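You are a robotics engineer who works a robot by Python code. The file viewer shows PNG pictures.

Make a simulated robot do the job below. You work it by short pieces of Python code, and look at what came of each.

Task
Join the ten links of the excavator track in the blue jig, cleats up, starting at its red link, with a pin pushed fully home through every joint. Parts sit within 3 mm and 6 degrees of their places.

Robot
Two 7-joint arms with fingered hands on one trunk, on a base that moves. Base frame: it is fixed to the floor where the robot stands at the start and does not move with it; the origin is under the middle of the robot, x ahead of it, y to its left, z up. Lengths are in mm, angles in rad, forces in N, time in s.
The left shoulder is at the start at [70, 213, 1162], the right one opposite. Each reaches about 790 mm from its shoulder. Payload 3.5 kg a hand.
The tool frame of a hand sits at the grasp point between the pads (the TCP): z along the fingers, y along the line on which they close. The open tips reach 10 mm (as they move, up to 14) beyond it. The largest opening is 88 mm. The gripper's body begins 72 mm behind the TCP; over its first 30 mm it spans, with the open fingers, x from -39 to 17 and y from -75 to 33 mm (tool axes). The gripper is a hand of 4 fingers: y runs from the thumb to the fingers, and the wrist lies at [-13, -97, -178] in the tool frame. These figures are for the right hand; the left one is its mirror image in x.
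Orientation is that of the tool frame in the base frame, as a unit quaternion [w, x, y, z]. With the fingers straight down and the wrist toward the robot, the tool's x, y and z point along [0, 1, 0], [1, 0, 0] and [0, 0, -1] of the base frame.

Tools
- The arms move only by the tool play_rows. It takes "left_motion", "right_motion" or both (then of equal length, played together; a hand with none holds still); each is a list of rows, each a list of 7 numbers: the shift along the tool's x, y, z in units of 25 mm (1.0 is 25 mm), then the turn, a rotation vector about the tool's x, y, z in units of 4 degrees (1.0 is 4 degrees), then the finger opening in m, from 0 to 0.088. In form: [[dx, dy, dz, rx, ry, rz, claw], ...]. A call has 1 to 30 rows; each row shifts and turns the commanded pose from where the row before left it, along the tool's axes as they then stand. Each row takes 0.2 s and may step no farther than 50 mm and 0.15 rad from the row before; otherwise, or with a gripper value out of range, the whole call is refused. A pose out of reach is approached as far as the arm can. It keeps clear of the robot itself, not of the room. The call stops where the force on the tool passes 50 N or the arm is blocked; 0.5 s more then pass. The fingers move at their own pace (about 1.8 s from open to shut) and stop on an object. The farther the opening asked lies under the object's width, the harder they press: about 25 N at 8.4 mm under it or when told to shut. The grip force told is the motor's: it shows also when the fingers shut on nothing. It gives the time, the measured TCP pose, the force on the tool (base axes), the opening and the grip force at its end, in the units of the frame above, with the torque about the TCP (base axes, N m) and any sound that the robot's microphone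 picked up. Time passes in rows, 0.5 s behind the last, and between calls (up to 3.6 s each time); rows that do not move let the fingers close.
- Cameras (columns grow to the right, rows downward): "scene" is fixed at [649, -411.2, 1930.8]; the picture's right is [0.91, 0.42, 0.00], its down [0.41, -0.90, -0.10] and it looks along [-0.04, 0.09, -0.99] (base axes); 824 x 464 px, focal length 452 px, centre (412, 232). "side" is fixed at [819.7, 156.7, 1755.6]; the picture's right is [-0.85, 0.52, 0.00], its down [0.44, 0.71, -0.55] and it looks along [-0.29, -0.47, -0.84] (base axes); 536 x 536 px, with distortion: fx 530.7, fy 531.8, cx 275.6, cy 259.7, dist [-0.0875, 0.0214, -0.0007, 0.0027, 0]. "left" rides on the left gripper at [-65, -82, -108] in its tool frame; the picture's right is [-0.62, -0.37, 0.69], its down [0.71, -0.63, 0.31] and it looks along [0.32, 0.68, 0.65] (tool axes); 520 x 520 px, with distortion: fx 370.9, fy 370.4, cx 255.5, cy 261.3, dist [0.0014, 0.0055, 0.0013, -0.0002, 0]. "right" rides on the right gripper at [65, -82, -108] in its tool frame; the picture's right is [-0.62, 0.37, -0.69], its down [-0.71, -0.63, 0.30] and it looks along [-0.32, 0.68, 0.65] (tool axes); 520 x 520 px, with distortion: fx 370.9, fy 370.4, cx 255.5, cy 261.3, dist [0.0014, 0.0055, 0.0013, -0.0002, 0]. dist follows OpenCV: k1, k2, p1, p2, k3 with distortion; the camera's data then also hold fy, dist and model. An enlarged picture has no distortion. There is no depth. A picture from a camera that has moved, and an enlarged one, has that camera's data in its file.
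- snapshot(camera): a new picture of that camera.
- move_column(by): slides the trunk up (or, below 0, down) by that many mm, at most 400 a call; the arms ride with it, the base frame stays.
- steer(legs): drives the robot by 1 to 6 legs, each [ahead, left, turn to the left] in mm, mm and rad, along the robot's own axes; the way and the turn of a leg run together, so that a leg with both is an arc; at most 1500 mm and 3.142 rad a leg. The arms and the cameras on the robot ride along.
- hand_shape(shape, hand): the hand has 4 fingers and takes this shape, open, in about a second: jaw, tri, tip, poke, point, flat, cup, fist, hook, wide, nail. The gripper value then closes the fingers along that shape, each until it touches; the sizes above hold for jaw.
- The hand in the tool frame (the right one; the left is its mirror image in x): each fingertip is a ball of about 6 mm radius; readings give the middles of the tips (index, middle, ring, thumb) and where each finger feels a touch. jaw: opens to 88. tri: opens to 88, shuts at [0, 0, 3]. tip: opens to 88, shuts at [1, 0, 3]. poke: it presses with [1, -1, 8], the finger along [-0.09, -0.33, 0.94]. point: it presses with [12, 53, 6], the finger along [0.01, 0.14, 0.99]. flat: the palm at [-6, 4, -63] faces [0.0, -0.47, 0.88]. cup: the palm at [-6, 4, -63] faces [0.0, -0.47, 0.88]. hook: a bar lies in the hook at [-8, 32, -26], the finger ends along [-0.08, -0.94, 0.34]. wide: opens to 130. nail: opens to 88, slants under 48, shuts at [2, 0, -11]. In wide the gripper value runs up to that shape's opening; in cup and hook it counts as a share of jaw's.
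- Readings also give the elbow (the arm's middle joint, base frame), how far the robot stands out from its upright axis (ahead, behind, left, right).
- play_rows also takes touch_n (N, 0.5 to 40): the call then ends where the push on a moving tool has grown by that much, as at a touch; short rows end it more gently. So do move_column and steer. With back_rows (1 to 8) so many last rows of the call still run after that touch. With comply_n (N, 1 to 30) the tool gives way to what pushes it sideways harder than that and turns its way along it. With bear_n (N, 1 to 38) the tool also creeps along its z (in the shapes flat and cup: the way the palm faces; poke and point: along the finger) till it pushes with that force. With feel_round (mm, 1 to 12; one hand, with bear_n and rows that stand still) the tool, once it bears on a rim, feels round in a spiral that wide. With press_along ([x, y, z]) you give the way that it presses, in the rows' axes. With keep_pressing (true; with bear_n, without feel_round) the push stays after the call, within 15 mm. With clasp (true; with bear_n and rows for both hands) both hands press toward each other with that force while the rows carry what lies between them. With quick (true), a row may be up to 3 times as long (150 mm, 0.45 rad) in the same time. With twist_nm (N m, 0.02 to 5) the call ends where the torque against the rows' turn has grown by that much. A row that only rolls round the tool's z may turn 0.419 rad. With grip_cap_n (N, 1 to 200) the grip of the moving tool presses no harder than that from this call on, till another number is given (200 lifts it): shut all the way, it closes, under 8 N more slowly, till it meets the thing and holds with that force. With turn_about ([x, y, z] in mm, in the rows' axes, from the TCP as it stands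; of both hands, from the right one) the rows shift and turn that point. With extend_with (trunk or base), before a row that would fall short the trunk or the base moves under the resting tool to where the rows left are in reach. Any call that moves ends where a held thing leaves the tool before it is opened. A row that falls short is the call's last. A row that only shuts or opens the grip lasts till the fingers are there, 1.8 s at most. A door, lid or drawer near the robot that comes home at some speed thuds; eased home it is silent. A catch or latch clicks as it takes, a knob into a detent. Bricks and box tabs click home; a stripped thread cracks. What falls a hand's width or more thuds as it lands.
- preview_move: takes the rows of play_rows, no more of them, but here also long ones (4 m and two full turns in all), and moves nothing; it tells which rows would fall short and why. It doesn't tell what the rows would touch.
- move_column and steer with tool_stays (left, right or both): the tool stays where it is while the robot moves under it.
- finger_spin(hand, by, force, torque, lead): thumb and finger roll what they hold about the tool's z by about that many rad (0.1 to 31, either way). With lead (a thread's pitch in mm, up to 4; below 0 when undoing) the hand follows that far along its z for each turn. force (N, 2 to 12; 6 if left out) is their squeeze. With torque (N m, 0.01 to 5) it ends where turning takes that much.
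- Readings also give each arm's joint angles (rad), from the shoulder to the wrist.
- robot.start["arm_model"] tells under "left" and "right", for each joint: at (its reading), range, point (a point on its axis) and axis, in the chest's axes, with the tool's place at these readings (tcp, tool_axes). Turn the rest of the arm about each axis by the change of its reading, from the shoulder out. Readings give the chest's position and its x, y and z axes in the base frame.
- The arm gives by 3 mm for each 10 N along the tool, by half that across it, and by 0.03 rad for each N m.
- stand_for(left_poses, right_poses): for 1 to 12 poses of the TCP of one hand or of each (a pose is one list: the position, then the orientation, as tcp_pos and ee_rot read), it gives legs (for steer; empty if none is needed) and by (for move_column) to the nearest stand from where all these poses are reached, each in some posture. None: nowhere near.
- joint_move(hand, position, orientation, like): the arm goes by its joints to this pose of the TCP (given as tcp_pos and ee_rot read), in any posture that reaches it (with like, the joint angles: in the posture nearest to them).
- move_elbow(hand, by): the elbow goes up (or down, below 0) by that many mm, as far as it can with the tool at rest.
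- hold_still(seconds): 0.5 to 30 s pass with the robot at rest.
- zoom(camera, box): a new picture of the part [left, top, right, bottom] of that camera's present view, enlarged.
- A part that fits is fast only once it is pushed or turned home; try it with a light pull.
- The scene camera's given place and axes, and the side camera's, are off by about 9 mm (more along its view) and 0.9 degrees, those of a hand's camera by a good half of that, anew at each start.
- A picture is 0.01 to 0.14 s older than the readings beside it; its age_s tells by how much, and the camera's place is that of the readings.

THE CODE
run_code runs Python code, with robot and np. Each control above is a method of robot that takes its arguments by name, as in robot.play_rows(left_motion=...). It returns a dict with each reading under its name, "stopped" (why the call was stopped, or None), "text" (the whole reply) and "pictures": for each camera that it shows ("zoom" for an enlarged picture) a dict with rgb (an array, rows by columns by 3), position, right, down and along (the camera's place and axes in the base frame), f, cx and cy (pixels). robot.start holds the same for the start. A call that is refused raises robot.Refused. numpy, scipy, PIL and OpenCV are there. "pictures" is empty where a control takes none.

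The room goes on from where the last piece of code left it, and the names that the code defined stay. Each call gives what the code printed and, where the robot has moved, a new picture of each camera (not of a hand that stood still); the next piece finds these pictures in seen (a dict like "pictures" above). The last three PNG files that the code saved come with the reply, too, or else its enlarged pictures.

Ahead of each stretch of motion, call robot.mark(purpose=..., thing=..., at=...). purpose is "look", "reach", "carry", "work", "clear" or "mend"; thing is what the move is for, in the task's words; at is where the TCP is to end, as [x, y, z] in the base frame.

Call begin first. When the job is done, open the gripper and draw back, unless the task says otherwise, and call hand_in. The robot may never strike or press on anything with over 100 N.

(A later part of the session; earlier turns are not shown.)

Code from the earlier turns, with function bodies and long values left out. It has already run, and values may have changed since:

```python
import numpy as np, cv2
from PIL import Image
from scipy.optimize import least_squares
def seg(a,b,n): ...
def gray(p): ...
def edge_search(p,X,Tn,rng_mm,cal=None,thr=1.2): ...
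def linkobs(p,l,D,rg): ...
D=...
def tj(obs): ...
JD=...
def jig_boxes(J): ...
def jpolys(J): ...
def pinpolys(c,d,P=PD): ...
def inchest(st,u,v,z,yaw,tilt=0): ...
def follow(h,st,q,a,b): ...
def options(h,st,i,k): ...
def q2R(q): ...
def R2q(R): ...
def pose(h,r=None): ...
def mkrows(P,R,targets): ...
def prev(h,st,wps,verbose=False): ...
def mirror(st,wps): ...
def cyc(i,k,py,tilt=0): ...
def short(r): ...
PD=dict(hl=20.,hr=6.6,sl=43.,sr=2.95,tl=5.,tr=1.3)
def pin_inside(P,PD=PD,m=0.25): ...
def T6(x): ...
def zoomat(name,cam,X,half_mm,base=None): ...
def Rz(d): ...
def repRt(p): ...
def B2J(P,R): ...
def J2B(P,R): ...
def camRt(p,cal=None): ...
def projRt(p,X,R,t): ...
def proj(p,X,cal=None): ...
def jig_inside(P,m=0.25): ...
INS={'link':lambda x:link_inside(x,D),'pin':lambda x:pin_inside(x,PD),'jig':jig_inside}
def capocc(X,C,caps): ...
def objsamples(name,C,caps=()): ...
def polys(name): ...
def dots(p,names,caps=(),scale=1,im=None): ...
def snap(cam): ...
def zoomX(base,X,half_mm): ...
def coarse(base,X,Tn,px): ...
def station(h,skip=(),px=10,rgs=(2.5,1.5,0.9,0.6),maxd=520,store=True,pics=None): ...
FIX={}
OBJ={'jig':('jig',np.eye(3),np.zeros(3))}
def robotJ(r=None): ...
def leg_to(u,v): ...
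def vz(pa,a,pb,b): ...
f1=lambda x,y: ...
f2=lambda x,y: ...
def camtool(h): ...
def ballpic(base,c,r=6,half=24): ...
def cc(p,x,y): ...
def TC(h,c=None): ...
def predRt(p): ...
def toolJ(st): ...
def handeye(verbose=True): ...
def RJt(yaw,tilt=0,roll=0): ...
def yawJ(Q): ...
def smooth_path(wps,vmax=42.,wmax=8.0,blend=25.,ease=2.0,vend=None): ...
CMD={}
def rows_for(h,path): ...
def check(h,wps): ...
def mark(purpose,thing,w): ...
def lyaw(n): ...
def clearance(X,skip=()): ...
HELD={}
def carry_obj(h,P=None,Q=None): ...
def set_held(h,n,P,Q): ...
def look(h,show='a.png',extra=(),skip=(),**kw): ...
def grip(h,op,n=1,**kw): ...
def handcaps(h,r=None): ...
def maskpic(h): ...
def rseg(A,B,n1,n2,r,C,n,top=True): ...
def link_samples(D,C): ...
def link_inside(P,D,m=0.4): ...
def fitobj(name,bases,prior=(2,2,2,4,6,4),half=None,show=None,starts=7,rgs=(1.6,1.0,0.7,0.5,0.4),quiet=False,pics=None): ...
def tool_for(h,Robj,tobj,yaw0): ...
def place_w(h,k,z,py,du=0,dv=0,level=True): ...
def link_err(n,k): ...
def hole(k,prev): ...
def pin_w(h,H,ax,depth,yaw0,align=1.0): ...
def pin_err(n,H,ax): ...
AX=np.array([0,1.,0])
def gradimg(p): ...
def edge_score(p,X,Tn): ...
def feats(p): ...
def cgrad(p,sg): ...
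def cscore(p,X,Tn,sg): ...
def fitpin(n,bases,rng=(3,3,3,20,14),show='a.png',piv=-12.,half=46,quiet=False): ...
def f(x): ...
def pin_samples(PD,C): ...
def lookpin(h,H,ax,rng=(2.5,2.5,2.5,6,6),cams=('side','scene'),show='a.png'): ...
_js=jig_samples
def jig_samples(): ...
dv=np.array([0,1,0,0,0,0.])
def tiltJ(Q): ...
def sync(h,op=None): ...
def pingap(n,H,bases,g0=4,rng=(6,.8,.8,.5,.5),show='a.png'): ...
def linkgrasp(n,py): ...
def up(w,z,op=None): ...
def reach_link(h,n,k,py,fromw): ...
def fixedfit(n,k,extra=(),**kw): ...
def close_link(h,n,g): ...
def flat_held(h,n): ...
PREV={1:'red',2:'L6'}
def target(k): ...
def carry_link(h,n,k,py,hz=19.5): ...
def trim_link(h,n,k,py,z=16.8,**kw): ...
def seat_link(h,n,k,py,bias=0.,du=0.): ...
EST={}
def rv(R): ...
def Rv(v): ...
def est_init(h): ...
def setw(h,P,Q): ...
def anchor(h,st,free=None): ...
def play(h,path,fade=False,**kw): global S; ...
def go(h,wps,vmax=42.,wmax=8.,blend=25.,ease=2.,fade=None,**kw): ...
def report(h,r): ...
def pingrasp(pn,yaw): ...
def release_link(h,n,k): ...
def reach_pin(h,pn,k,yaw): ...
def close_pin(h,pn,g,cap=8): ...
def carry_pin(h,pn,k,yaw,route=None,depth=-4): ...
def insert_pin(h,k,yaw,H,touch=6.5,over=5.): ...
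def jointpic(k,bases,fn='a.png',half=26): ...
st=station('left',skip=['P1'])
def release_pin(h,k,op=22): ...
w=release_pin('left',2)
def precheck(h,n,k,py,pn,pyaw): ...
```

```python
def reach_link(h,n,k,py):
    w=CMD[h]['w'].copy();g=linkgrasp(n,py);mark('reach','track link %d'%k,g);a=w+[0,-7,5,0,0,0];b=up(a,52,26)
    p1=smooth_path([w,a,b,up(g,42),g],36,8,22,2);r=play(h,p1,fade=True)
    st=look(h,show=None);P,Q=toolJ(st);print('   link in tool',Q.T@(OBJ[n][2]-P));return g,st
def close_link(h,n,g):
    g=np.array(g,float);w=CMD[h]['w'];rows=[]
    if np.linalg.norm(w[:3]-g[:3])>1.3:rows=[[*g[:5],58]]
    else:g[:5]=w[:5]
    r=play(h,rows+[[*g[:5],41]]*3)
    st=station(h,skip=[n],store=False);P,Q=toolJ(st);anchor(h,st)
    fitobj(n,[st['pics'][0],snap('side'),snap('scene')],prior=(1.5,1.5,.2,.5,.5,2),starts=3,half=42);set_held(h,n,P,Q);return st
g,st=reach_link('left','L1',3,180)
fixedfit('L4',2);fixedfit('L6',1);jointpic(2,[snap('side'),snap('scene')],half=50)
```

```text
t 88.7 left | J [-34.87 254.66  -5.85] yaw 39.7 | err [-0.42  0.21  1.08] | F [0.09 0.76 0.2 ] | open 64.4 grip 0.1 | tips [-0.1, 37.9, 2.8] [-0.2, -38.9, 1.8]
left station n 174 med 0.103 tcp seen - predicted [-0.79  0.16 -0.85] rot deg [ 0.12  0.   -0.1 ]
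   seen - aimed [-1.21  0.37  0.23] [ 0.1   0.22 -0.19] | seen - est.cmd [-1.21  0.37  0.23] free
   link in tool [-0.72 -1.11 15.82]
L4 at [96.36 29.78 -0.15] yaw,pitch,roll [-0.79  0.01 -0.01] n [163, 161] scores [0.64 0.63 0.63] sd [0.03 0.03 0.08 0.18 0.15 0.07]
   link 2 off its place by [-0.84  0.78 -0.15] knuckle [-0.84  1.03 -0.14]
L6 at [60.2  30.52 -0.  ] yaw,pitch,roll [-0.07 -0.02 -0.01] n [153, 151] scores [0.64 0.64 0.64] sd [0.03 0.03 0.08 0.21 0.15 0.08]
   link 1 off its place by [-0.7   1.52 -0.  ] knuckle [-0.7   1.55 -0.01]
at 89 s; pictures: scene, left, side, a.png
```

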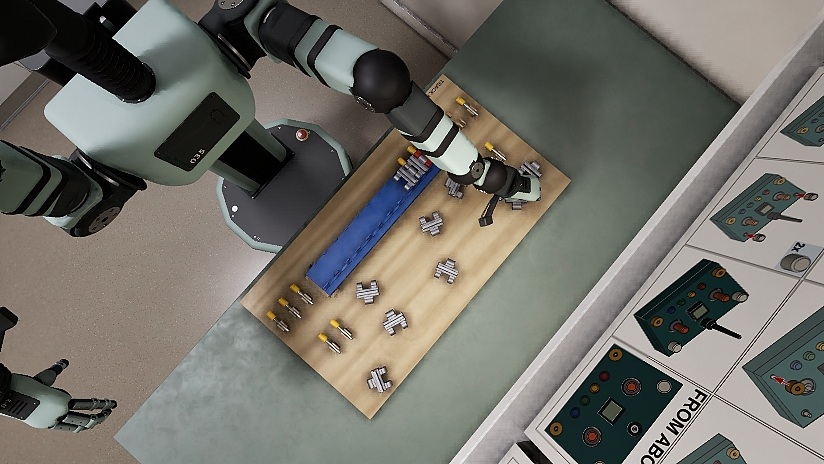

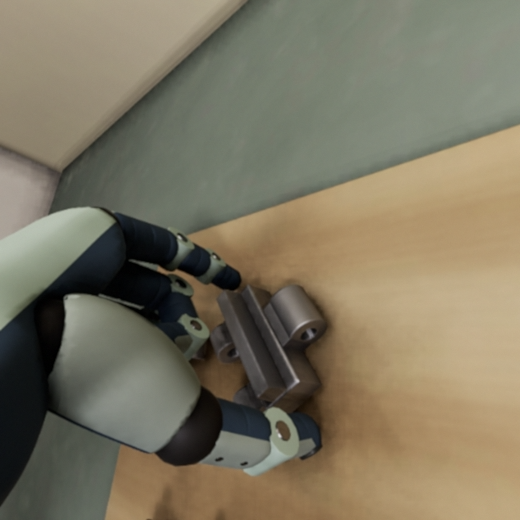

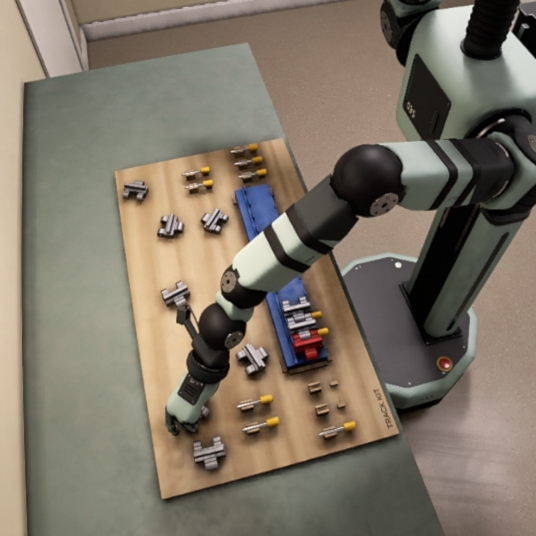

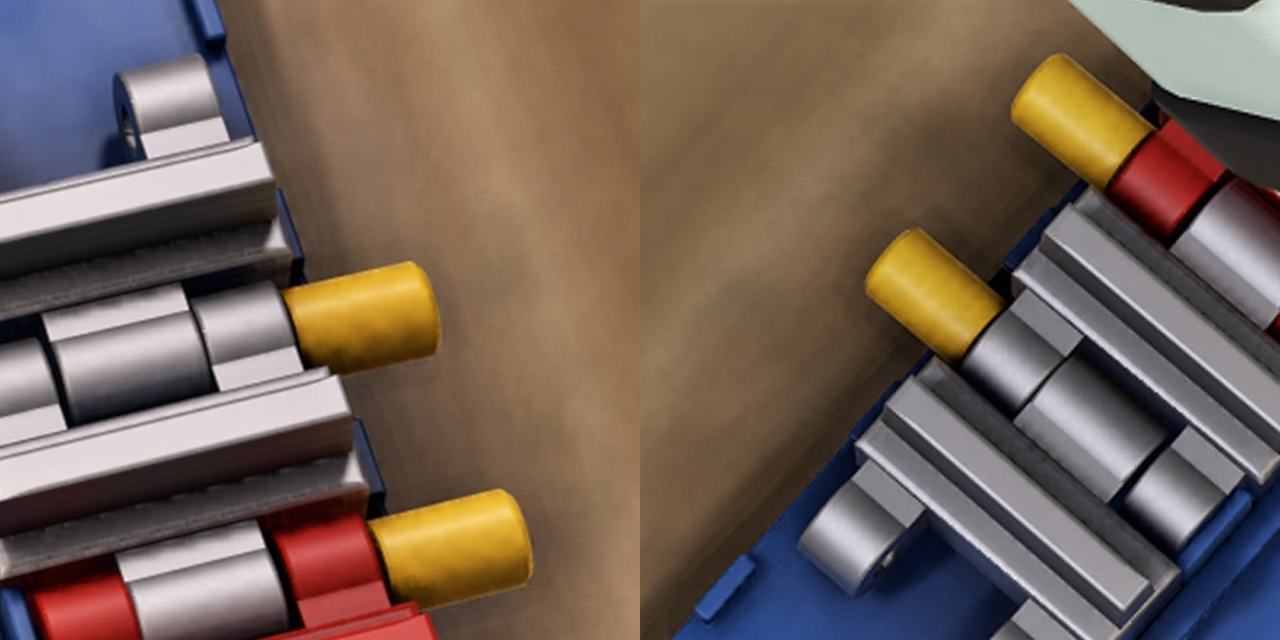

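```python
def board_samples():
    S_=[seg([-200,-76.8,-22.4],[620,-76.8,-22.4],110),seg([-200,326.1,-22.4],[620,326.1,-22.4],50),seg([-156.6,-110,-22.4],[-156.6,360,-22.4],40),seg([568.8,-110,-22.4],[568.8,360,-22.4],40)]
    return np.vstack([a for a,b in S_]),np.vstack([b for a,b in S_])
jig_samples=_js
def objsamples(name,C,caps=()):
    ty,R,t=OBJ[name];Cl=(C-t)@R
    P,Tn=link_samples(D,Cl) if ty=='link' else pin_samples(PD,Cl) if ty=='pin' else board_samples() if name=='board' else jig_samples()
    X=P@R.T+t;d=C-X;d/=np.linalg.norm(d,axis=1)[:,None];pts=X[:,None]+d[:,None]*np.r_[np.arange(0.4,12,0.4),np.arange(12,70,1.5)][None,:,None]
    vis=np.ones(len(X),bool)
    for n2,(ty2,R2,t2) in OBJ.items():
        if n2=='board':continue
        if ty=='jig' or ty2=='jig' or np.linalg.norm(t2-t)<110:
            if ty=='jig' and ty2!='jig' and not(-30<t2[0]<450 and -80<t2[1]<110):continue
            vis&=~INS[ty2]((pts-t2)@R2).any(1)
    if len(caps):vis&=~capocc(X,C,caps)
    return P[vis],Tn[vis]
OBJ['board']=('jig',np.eye(3),np.zeros(3))
def fitjig(pics=None,store=True):
    caps=handcaps('left')+handcaps('right')
    if pics is None:
        pics=[]
        for c in('scene','side'):
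            b=snap(c);pics+=[zoomX(b,np.array([u,37,0.]),62) for u in(45,155,265,375)]
    _,R,t=OBJ['jig'];c0=np.array([208,37,0.]);SM={c:objsamples('jig',FIX[c][1],caps) for c in FIX}
    for rg in(1.6,1.0,0.6,0.5):
        ob=[]
        for p in pics:
            P,Tn=SM[p['cam']];q=proj(p,P@R.T+t);Hh,Ww=p['rgb'].shape[:2];k=(q[:,0]>12)&(q[:,0]<Ww-12)&(q[:,1]>12)&(q[:,1]<Hh-12)
            if k.sum()<4:continue
            e,nn,ok,pm=edge_search(p,P[k]@R.T+t,Tn[k]@R.T,rg);ob.append((p,P[k][ok],e[ok],nn[ok],pm))
        def mk(x):R2=Rz(x[2])@R;return R2,t+R@c0-R2@c0+[x[0],x[1],0]
        def res(x):
            R2,t2=mk(x);return np.concatenate([((proj(p,Pk@R2.T+t2)-e)*nn).sum(1)/pm/(0.25*rg) for p,Pk,e,nn,pm in ob])
        s=least_squares(res,np.zeros(3),loss='cauchy');R,t=mk(s.x)
    print('jig: left end',t[:2],'right end',(t+R@[417,0,0])[:2]-[417,0],'yaw %.2f'%np.degrees(np.arctan2(R[1,0],R[0,0])),len(s.fun))
    if store:OBJ['jig']=('jig',R,t)
fitjig();fixedfit('red',0)
```

```text
jig: left end [0.19 0.6 ] right end [ 0.19 -0.02] yaw -0.08 1040
red at [24.36 29.88 -0.59] yaw,pitch,roll [-0.26  1.35  0.64] n [179, 68] scores [0.37 0.37 0.34] sd [0.07 0.04 0.14 0.41 0.27 0.11]
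   link 0 off its place by [-0.04  0.79 -0.6 ] knuckle [-0.04  0.87 -0.17]
at 89 s; pictures: 795_zoom.png, 798_zoom.png, 799_zoom.png
```

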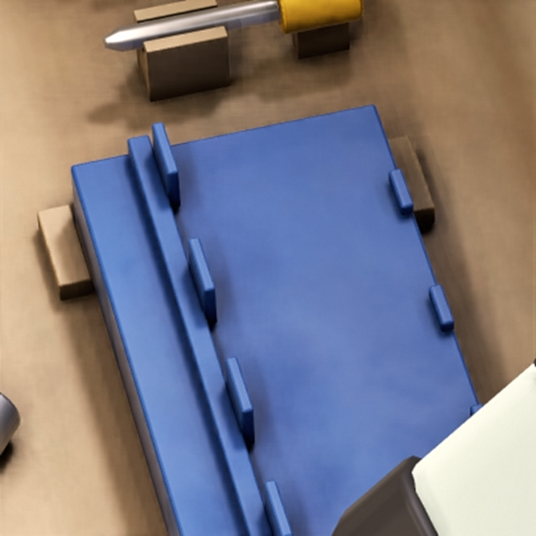

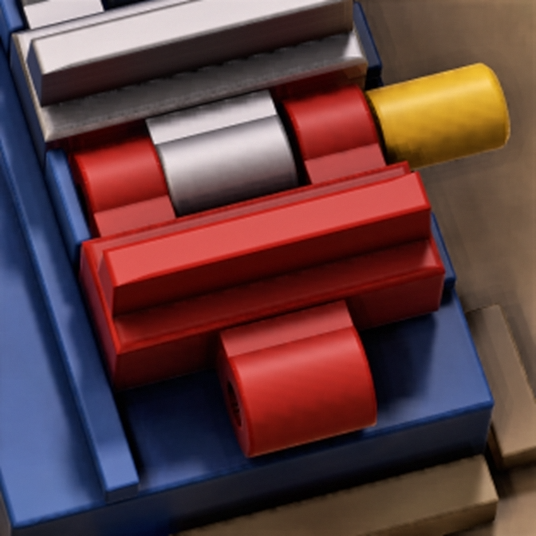

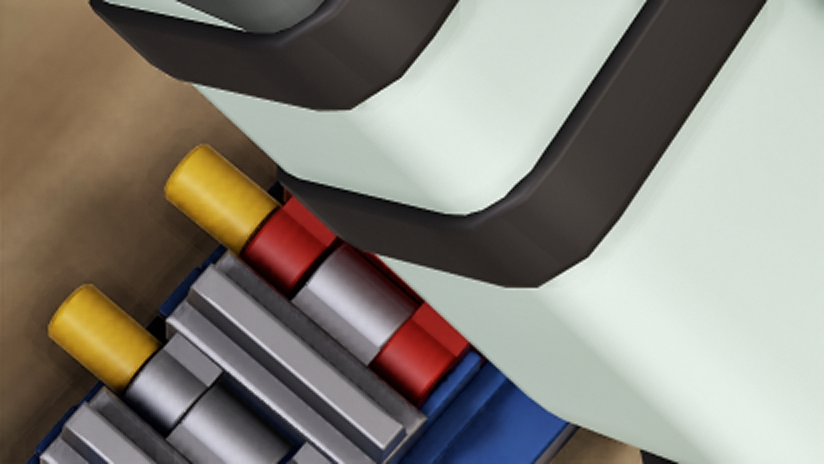

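```python
OBJ['red']=('link',OBJ['jig'][1],OBJ['jig'][2]+OBJ['jig'][1]@[24.5,29.15,-0.13])
def nominal(k,s=0.):
    _,R,t=OBJ['jig'];return t+R@[JD['u0']+k*JD['pit']+s,29.0,0]
def target(k):
    _,R,t=OBJ[PREV[k]];d=t+R@[D['p'],0,0]-nominal(k,-D['p']);return np.array([0.25*d[0],0.55*d[1],0])
def place_w(h,k,z,py,du=0,dv=0,level=True):
    n,Rr,tr=HELD[h]
    def f(x): R=RJt(x[0],x[1])@Rr;return [R[0,1],R[2,0] if level else x[1]]
    y,tl=least_squares(f,[py,0]).x;Q=RJt(y,tl)
    c=np.array([0,0,D['kz']]);P=nominal(k)+target(k)+[du,dv,z]+c-Q@(tr+Rr@c)
    return np.array([*P,y,tl,CMD[h]['w'][5]])
def link_err(n,k):
    _,R,t=OBJ[n];c=t+R@[0,0,D['kz']];e=c-nominal(k)-[0,0,D['kz']];s=''
    if k in PREV:
        _,R0,t0=OBJ[PREV[k]];s='| knuckle - fork %s | aim %s'%(c-R[:,0]*D['p']-(t0+R0@[D['p'],0,D['kz']]),target(k)[:2])
    print('   link %d off its place by'%k,e,s);return e
def carry_link(h,n,k,py,hz=20.5):
    w=CMD[h]['w'].copy();pw=place_w(h,k,hz,py);mark('carry','track link %d'%k,place_w(h,k,0,py))
    r=go(h,[up(w,48),up(pw,72),pw],vmax=36,blend=22)
    st=look(h,extra=('side','scene'),half=45,prior=(2,1.2,1.2,2,5,2));link_err(n,k);return st
def trim_link(h,n,k,py,z=17.0,**kw):
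    a=place_w(h,k,z,py);w=CMD[h]['w'].copy();m=a.copy();m[2]=w[2]+(a[2]-w[2])*0.45
    r=play(h,[m,a]);st=look(h,extra=('side','scene'),half=45,prior=(1,1,1,1.5,4,1.5),**kw);return link_err(n,k)
def seat_link(h,n,k,py,bias=0.,du=0.):
    z0=OBJ[n][2][2];a=place_w(h,k,z0-1.0,py,du=du,dv=bias);b=place_w(h,k,-1.2,py,du=du,dv=bias)
    r=play(h,[a]+[a+(b-a)*t for t in(0.12,0.28,0.48,0.68,0.86,1.0)],touch_n=5)
    st=look(h,extra=('side','scene'),half=45,prior=(1.2,1,1.5,2,5,1.5));return link_err(n,k)
OBJ['P1']=('pin',Rz(90),hole(2,'L4' and 'L6')[0]);OBJ['P0']=('pin',Rz(90),hole(1,'red')[0])
st=close_link('left','L1',g)
st=carry_link('left','L1',3,180)
```

```text
t 89.8 left | J [-35.41 255.76  -6.86] yaw 39.7 | err [ 0.25  0.94 -0.16] | F [-0.6  -0.08  0.1 ] | open 42.1 grip 14.6 | tips [-1.2, 27.7, 3.9] [0.0, -28.0, 3.2]
   >> left_touch: [[-0.7, 26.4, 3.4], -, -, [0.4, -24.7, 2.9]]
left station n 6 med 0.000 tcp seen - predicted [ 0.  0. -0.] rot deg [-0.  0. -0.]
   seen - aimed [ 0.25  0.94 -0.16] [0.05 0.14 0.1 ] | seen - est.cmd [ 0.25  0.94 -0.16] free
L1 at [-34.77 255.47 -22.94] yaw,pitch,roll [-141.29   -0.12   -0.33] n [118, 49, 57] scores [0.47 0.47 0.42] sd [0.04 0.05 0.07 0.25 0.23 0.08]
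   in tool [-0.36 -0.67 16.07]
t 94.5 left | J [135.97  28.76  37.25] yaw -178.7 | err [ 2.14 -0.    0.67] | F [ 0.01 -0.73 -0.8 ] | open 44.1 grip 8.6 | tips [-0.1, 29.2, 3.8] [0.7, -29.2, 3.3]
   >> left_touch: [[0.0, 25.5, 2.7], -, -, [0.3, -25.0, 3.2]]
left station n 651 med 0.112 tcp seen - predicted [-0.21 -0.41  0.49] rot deg [0.01 0.13 0.02]
   seen - aimed [ 1.94 -0.41  1.17] [0.01 0.31 0.3 ] | seen - est.cmd [ 1.94 -0.41  1.17] free
L1 at [134.47  27.98  21.27] yaw,pitch,roll [ 1.33  0.22 -0.03] n [158, 110, 0] scores [0.59 0.54 0.53 0.52] sd [0.08 0.07 0.12 0.24 0.2  0.09]
   in tool [-1.22  0.35 16.47]
   link 3 off its place by [ 0.77 -1.41 21.27] | knuckle - fork [ 1.85 -1.97 21.49] | aim [-0.27  0.06]
at 95 s; pictures: scene, left, side, a.png
```

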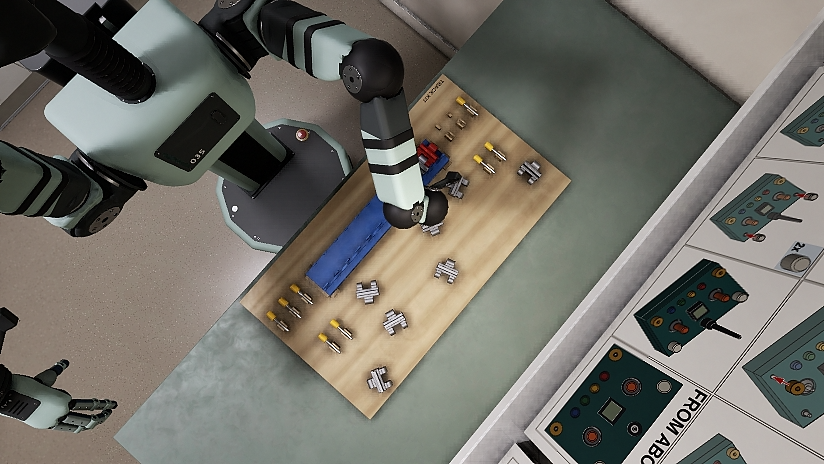

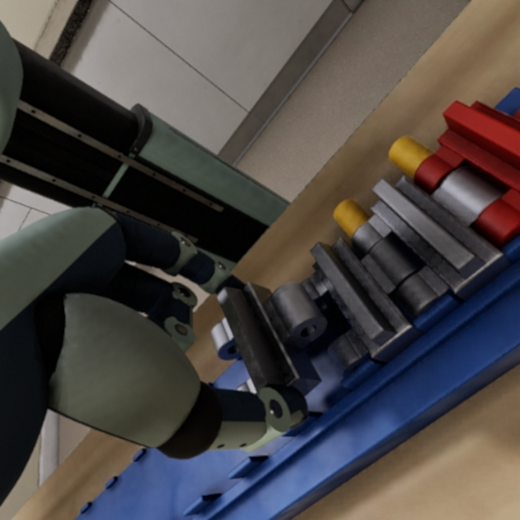

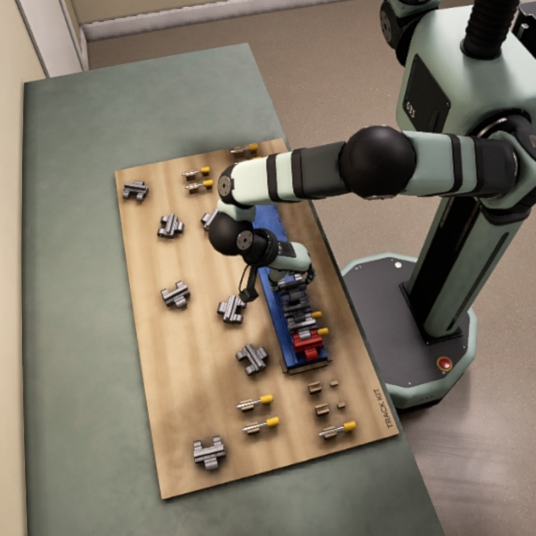

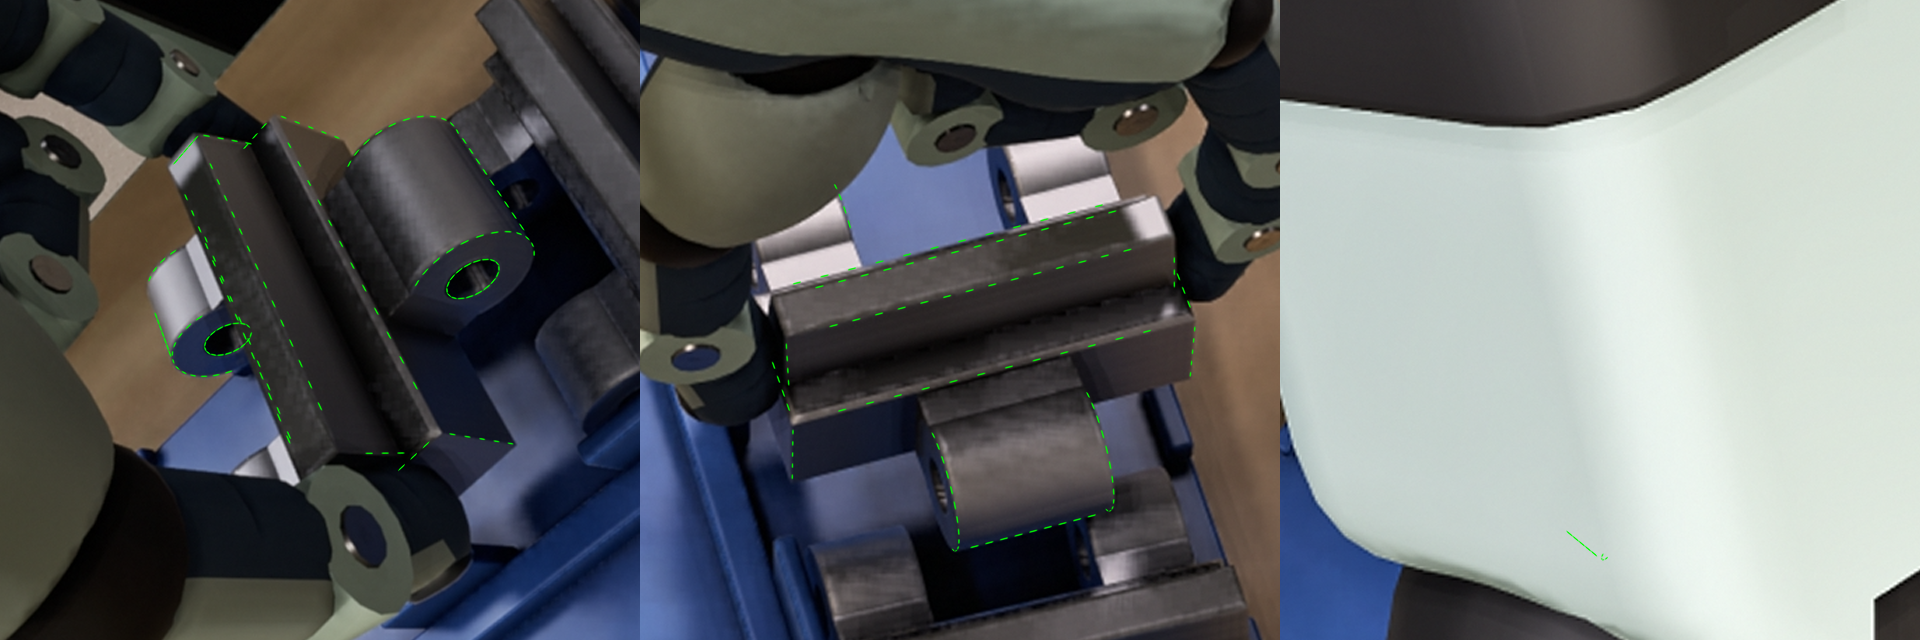

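```python
def close_link(h,n,g):
    g=np.array(g,float);w=CMD[h]['w'];rows=[]
    if np.linalg.norm(w[:3]-g[:3])>1.3:rows=[[*g[:5],58]]
    else:g[:5]=w[:5]
    Q=RJt(g[3],g[4]);tr=Q.T@(OBJ[n][2]-g[:3]);tr[1]=0
    r=play(h,rows+[[*g[:5],41]]*3);HELD[h]=(n,Q.T@OBJ[n][1],tr);return r
def trim_and_seat(h,n,k,py):
    e=trim_link(h,n,k,py,show='b.png')-target(k)
    if abs(e[0])<1.1 and abs(e[1])<1.1: return seat_link(h,n,k,py)
    print('not lined up');return e
e=trim_and_seat('left','L1',3,180)
```

```text
t 95.4 left | J [134.2   30.44  32.7 ] yaw 179.9 | err [-0.5   0.65 -0.77] | F [-0.15  0.16 -1.1 ] | open 44.1 grip 9.2 | tips [-0.1, 29.2, 3.8] [0.7, -29.2, 3.3]
   >> left_touch: [[-0.2, 25.2, 2.3], -, -, [1.1, -25.6, 2.4]]
left station n 650 med 0.103 tcp seen - predicted [-0.18 -0.05  0.03] rot deg [ 0.04  0.1  -0.16]
   seen - aimed [-0.68  0.6  -0.74] [ 0.25 -0.1  -0.24] | seen - est.cmd [0.61 0.32 0.04] free
L1 at [132.8   30.13  16.35] yaw,pitch,roll [-0.18  0.23  0.05] n [161, 108, 0] scores [0.54 0.54 0.54 0.54] sd [0.08 0.08 0.12 0.21 0.19 0.09]
   in tool [-1.24  0.33 16.38]
   link 3 off its place by [-0.9   0.73 16.35] | knuckle - fork [ 0.17  0.65 16.58] | aim [-0.27  0.06]
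t 97.4 left | J [135.15  30.84  15.75] yaw 179.7 | err [0.53 1.08 0.57] | F [-1.01  0.22  2.2 ] | open 44.1 grip 9.3 | tips [-0.1, 29.2, 3.8] [0.7, -29.2, 3.3]
   >> left_touch: [[-0.3, 24.9, 3.2], -, -, [0.0, -25.5, 2.2]]
left station n 669 med 0.103 tcp seen - predicted [-0.04 -0.93  0.28] rot deg [-0.35  0.3   0.03]
   seen - aimed [0.49 0.15 0.84] [-0.23 -0.08 -0.15] | seen - est.cmd [0.95 0.39 0.87] 
L1 at [133.77  29.45  -0.09] yaw,pitch,roll [-0.04  0.23 -0.56] n [119, 89, 0] scores [0.53 0.53 0.53 0.53] sd [0.09 0.08 0.13 0.23 0.18 0.1 ]
   in tool [-1.44  0.4  16.11]
   link 3 off its place by [ 0.07  0.13 -0.09] | knuckle - fork [1.15 0.01 0.13] | aim [-0.27  0.06]
at 97 s; pictures: scene, left, side, b.png, a.png
```

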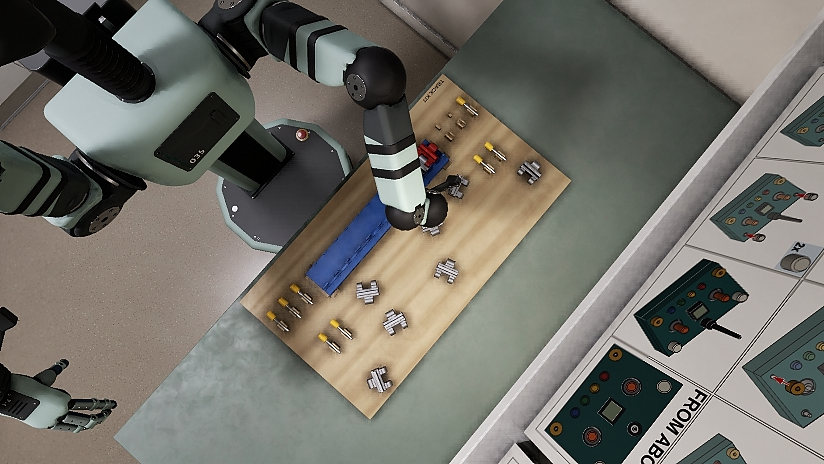

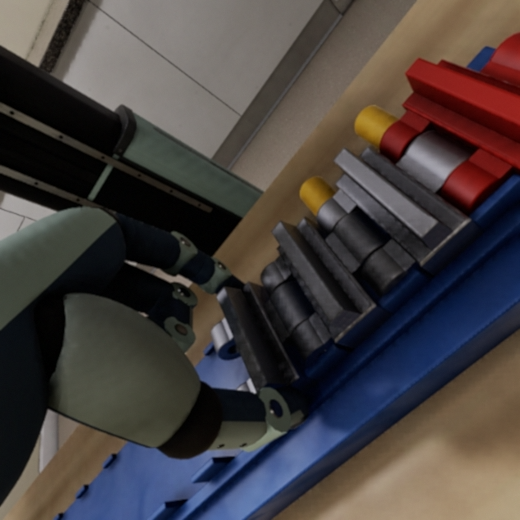

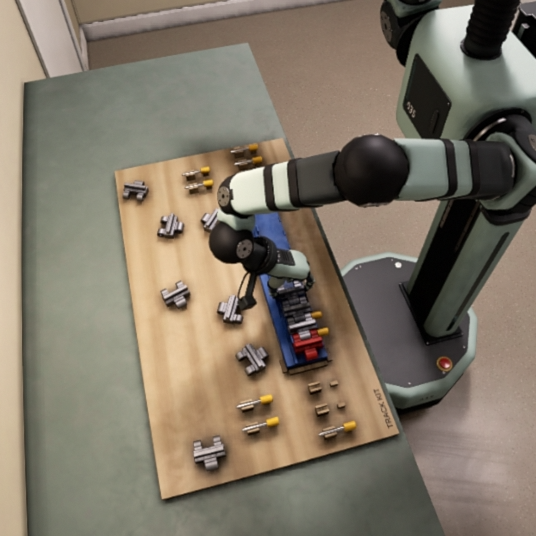

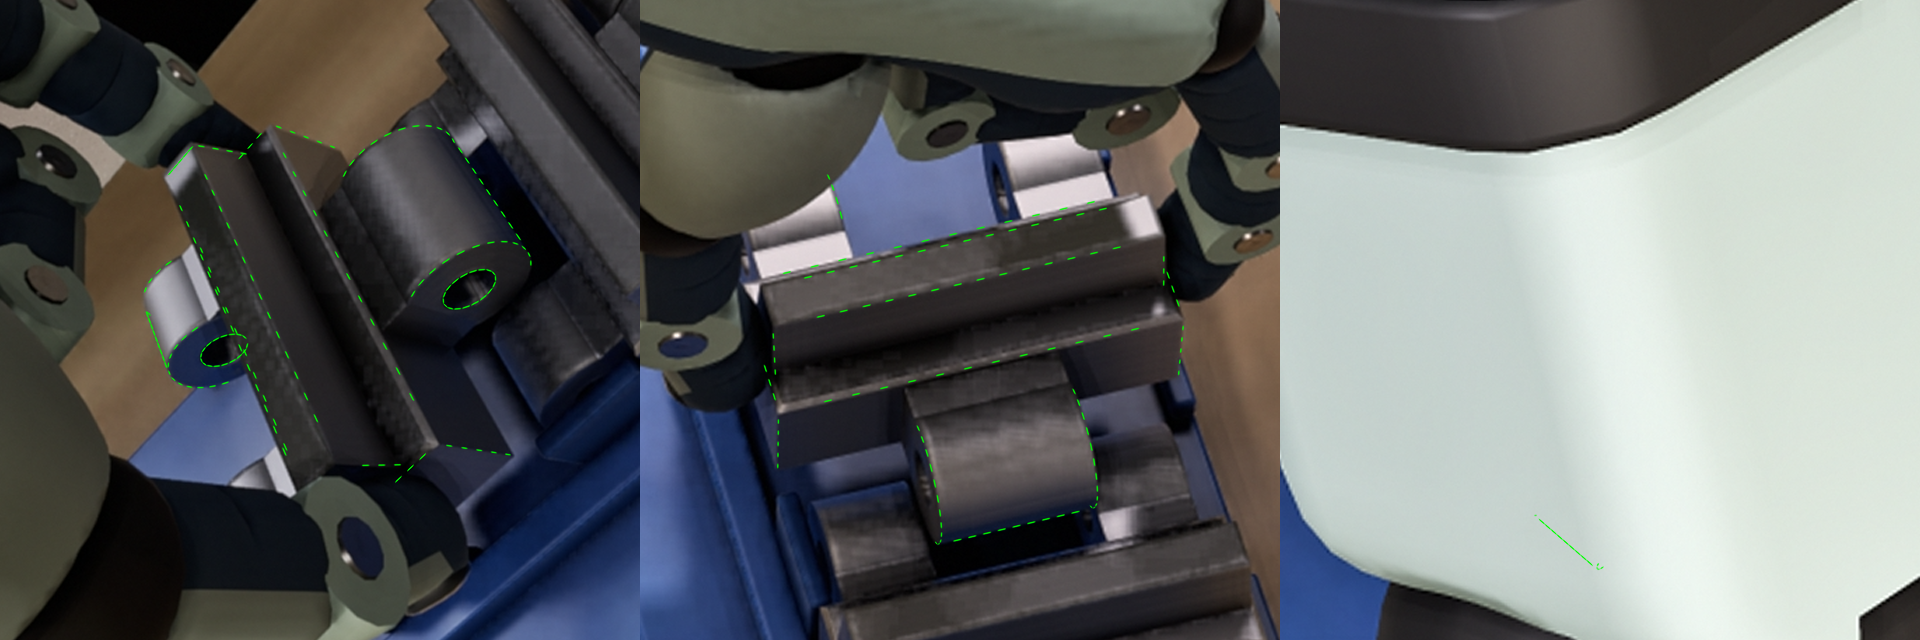

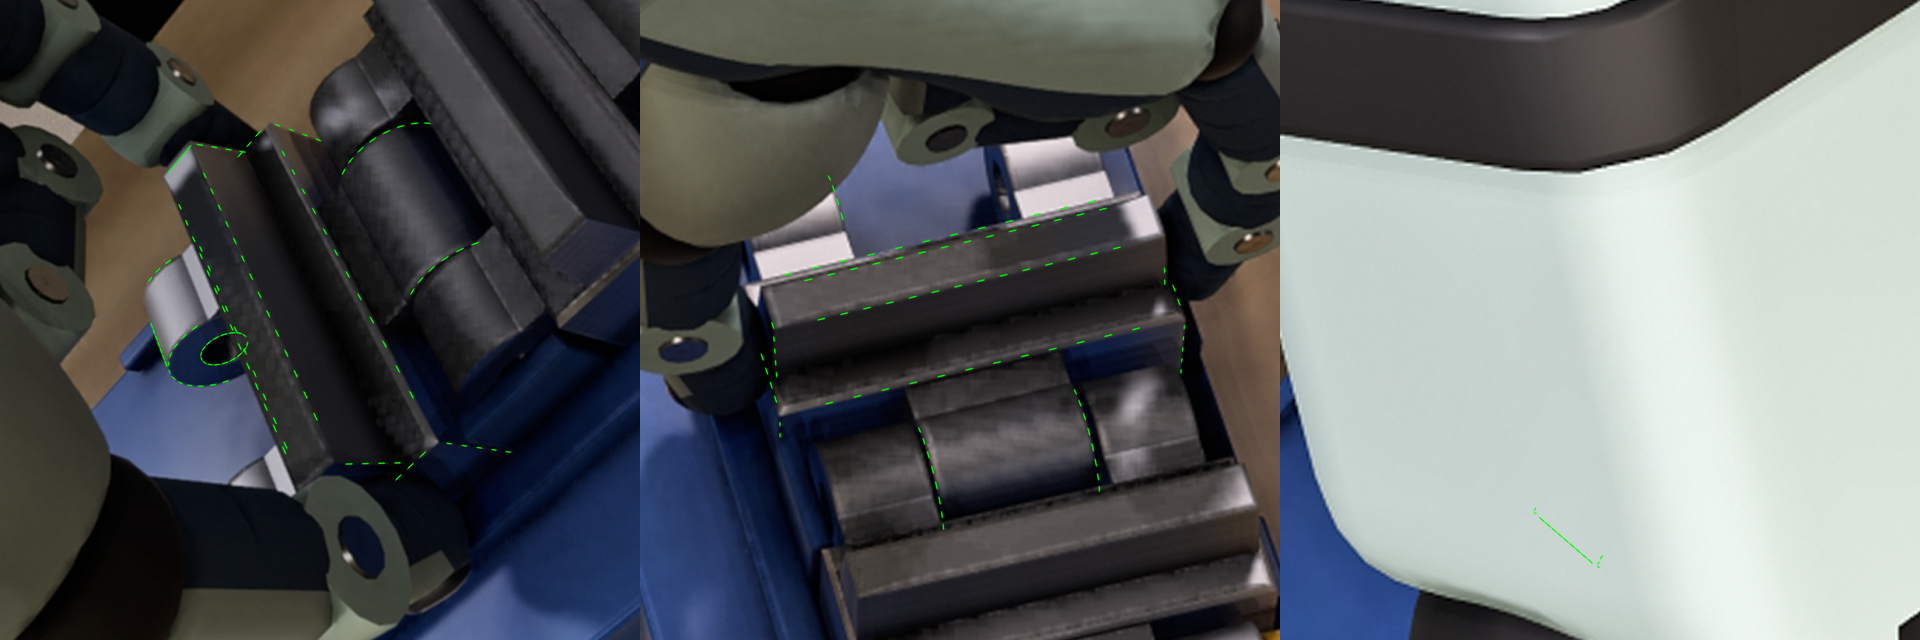

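```python
PREV[4]='L1'
def release_link(h,n,k,du=0.):
    HELD.pop(h,None);w=CMD[h]['w'].copy()
    if du:w[0]+=du;play(h,[w])
    mark('clear','track link %d'%k,up(w,48));r=grip(h,59)
    st=station(h,skip=[n]);anchor(h,st);return st
st=release_link('left','L1',3,du=-0.9)
g,st=reach_pin('left','P2',3,90)
fixedfit('L4',2);fixedfit('L1',3,show='a.png')
```

```text
t 97.9 left | J [134.17  30.23  16.05] yaw 179.6 | err [-0.03  0.32  0.02] | F [ 1.17 -0.07  1.3 ] | open 44.1 grip 8.6 | tips [-0.1, 29.2, 3.8] [0.7, -29.2, 3.3]
   >> left_touch: [[0.6, 25.4, 3.3], -, -, [0.0, -25.2, 2.4]]
t 99.4 left | J [133.31  30.28  15.04] yaw 179.7 | err [-0.89  0.38 -0.98] | F [-0.13 -0.25  0.4 ] | open 60.9 grip 0.1 | tips [-0.2, 36.3, 3.1] [0.0, -37.0, 2.2]
left station n 642 med 0.106 tcp seen - predicted [ 1.15 -0.69  0.25] rot deg [-0.3   0.21  0.02]
   seen - aimed [ 0.25 -0.32 -0.74] [-0.27 -0.02 -0.01] | seen - est.cmd [1.2  0.07 0.14] free
t 103.9 left | J [-125.94    1.66   -4.61] yaw 90.3 | err [ 0.65  0.24 -0.9 ] | F [-0.1  -0.03  0.4 ] | open 27.7 grip 0.1 | tips [0.1, 17.3, 3.0] [0.1, -19.8, 1.2]
left station n 62 med 0.107 tcp seen - predicted [-0.23 -2.06 -0.25] rot deg [-0.09  0.01 -0.09]
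   seen - aimed [ 0.42 -1.82 -1.15] [-0.08  0.09  0.21] | seen - est.cmd [ 0.42 -1.82 -1.15] free
   pin in tool [-13.82   0.37   0.53]
L4 at [96.59 29.63 -0.47] yaw,pitch,roll [-0.91 -0.24  0.03] n [159, 164] scores [0.61 0.61 0.61] sd [0.04 0.03 0.08 0.19 0.14 0.08]
   link 2 off its place by [-0.88  0.17 -0.47] | knuckle - fork [ 0.06 -0.59 -0.55] | aim [-0.23  0.56]
L1 at [133.3   29.55  -0.23] yaw,pitch,roll [-0.29  0.08 -0.04] n [161, 160] scores [0.65 0.65 0.64] sd [0.03 0.03 0.07 0.18 0.13 0.06]
   link 3 off its place by [-0.42  0.16 -0.23] | knuckle - fork [0.46 0.31 0.19] | aim [-0.21 -0.05]
at 104 s; pictures: scene, left, side, a.png
```

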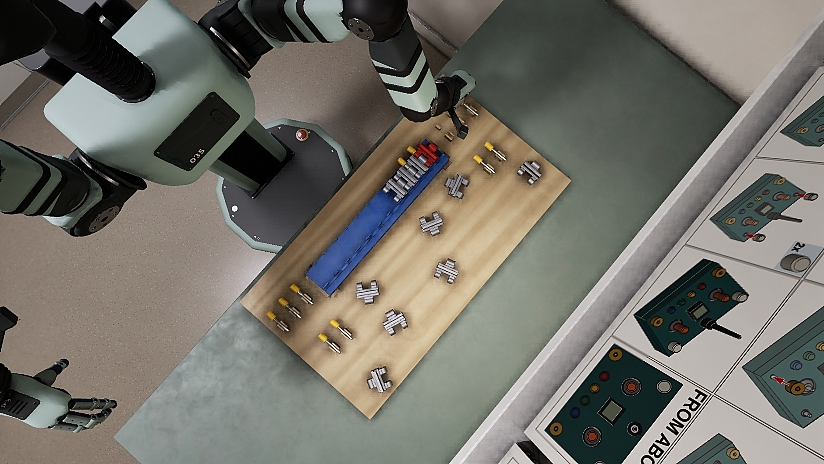

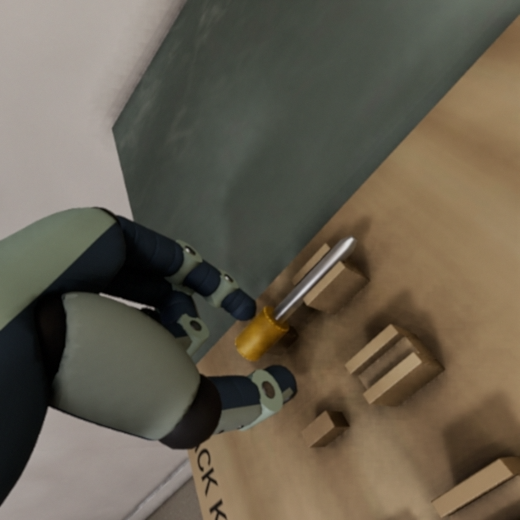

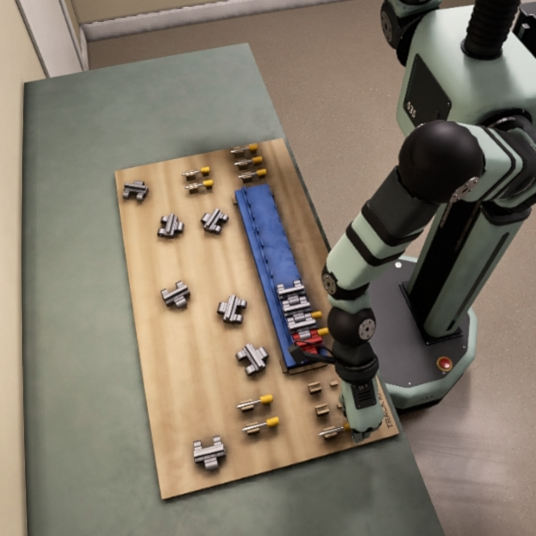

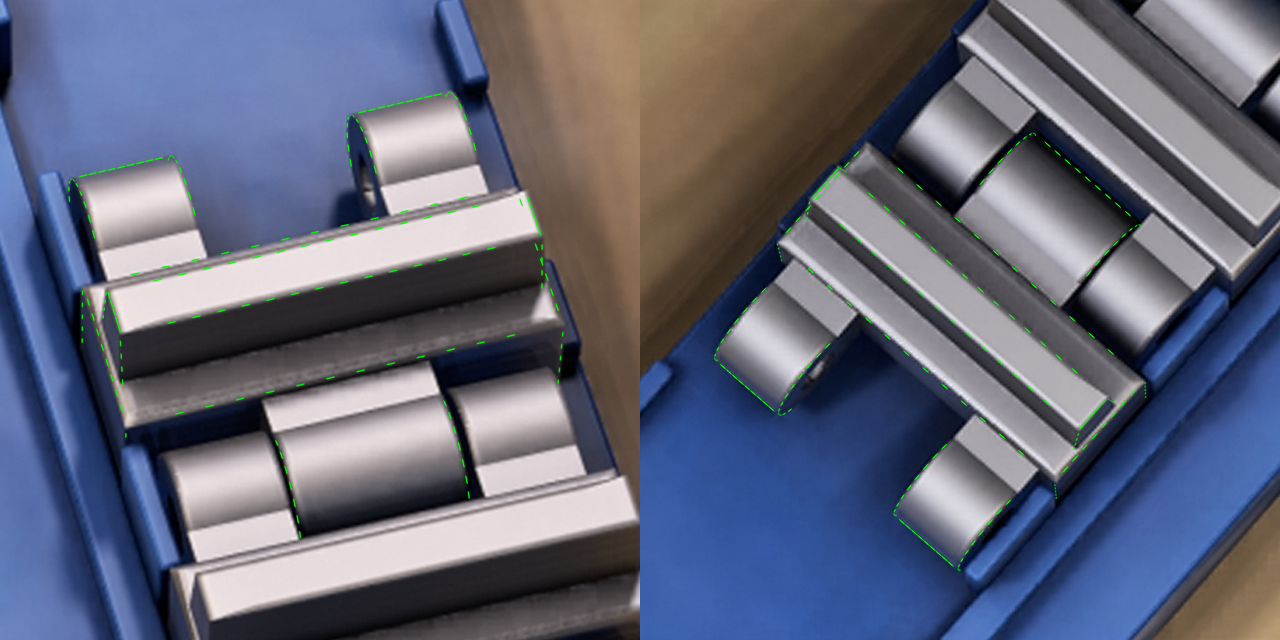

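```python
def hole(k,prev):
    _,R,t=OBJ[prev];H=t+R@[D['p'],-D['f1'],D['kz']];H[2]=8.25;return H,R[:,1]
g[2]+=0.4
st=close_pin('left','P2',g)
H,st=carry_pin('left','P2',3,90)
```

```text
t 106.2 left | J [-126.42    2.89   -2.69] yaw 89.9 | err [0.17 2.07 0.61] | F [-0.52 -0.36  0.1 ] | open 11.7 grip 7.4 | tips [-1.0, 8.8, 2.6] [0.2, -11.0, 2.5]
   >> left_touch: [[-0.7, 4.6, 4.4], -, -, [0.0, -7.2, 2.7]]
left station n 6 med 0.000 tcp seen - predicted [ 0. -0.  0.] rot deg [-0. -0.  0.]
   seen - aimed [0.17 2.07 0.61] [ 0.17 -0.25 -0.06] | seen - est.cmd [ 0.49  0.71 -0.25] free
P2 at [-125.84   14.14   -5.83] dir [-2.17  1.24] x [ 0.74 -1.2  -0.69  2.17 -1.24] scores [(61, 0.45), (55, 0.45), (56, 0.52)]
   in tool [-11.25  -0.55   3.18]
t 110.4 left | J [116.78 -51.4   10.15] yaw 89.8 | err [ 1.29 -0.09 -0.46] | F [-0.38 -0.12 -0.1 ] | open 10.9 grip 7.8 | tips [-1.0, 8.8, 2.6] [-0.8, -10.4, 1.6]
   >> left_touch: [[-1.1, 4.5, 4.3], -, -, [-1.2, -6.6, 3.0]]
left station n 640 med 0.159 tcp seen - predicted [-0.65 -0.4  -0.08] rot deg [0.08 0.15 0.02]
   seen - aimed [ 0.64 -0.49 -0.54] [ 0.24  0.02 -0.15] | seen - est.cmd [ 0.64 -0.49 -0.54] free
P2 at [116.67 -39.72   6.91] dir [-2.56 -0.12] x [ 0.83 -0.1   0.25  0.48  1.44] scores [(60, 0.53), (55, 0.34), (54, 0.45)]
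   in tool [-12.07  -0.51   3.21]
   tip - hole [ 0.38 -3.66 -1.43] head gap 46.92 axis off (u,z) deg [-2.56 -0.12]
at 110 s; pictures: scene, left, side, b.png, a.png
```

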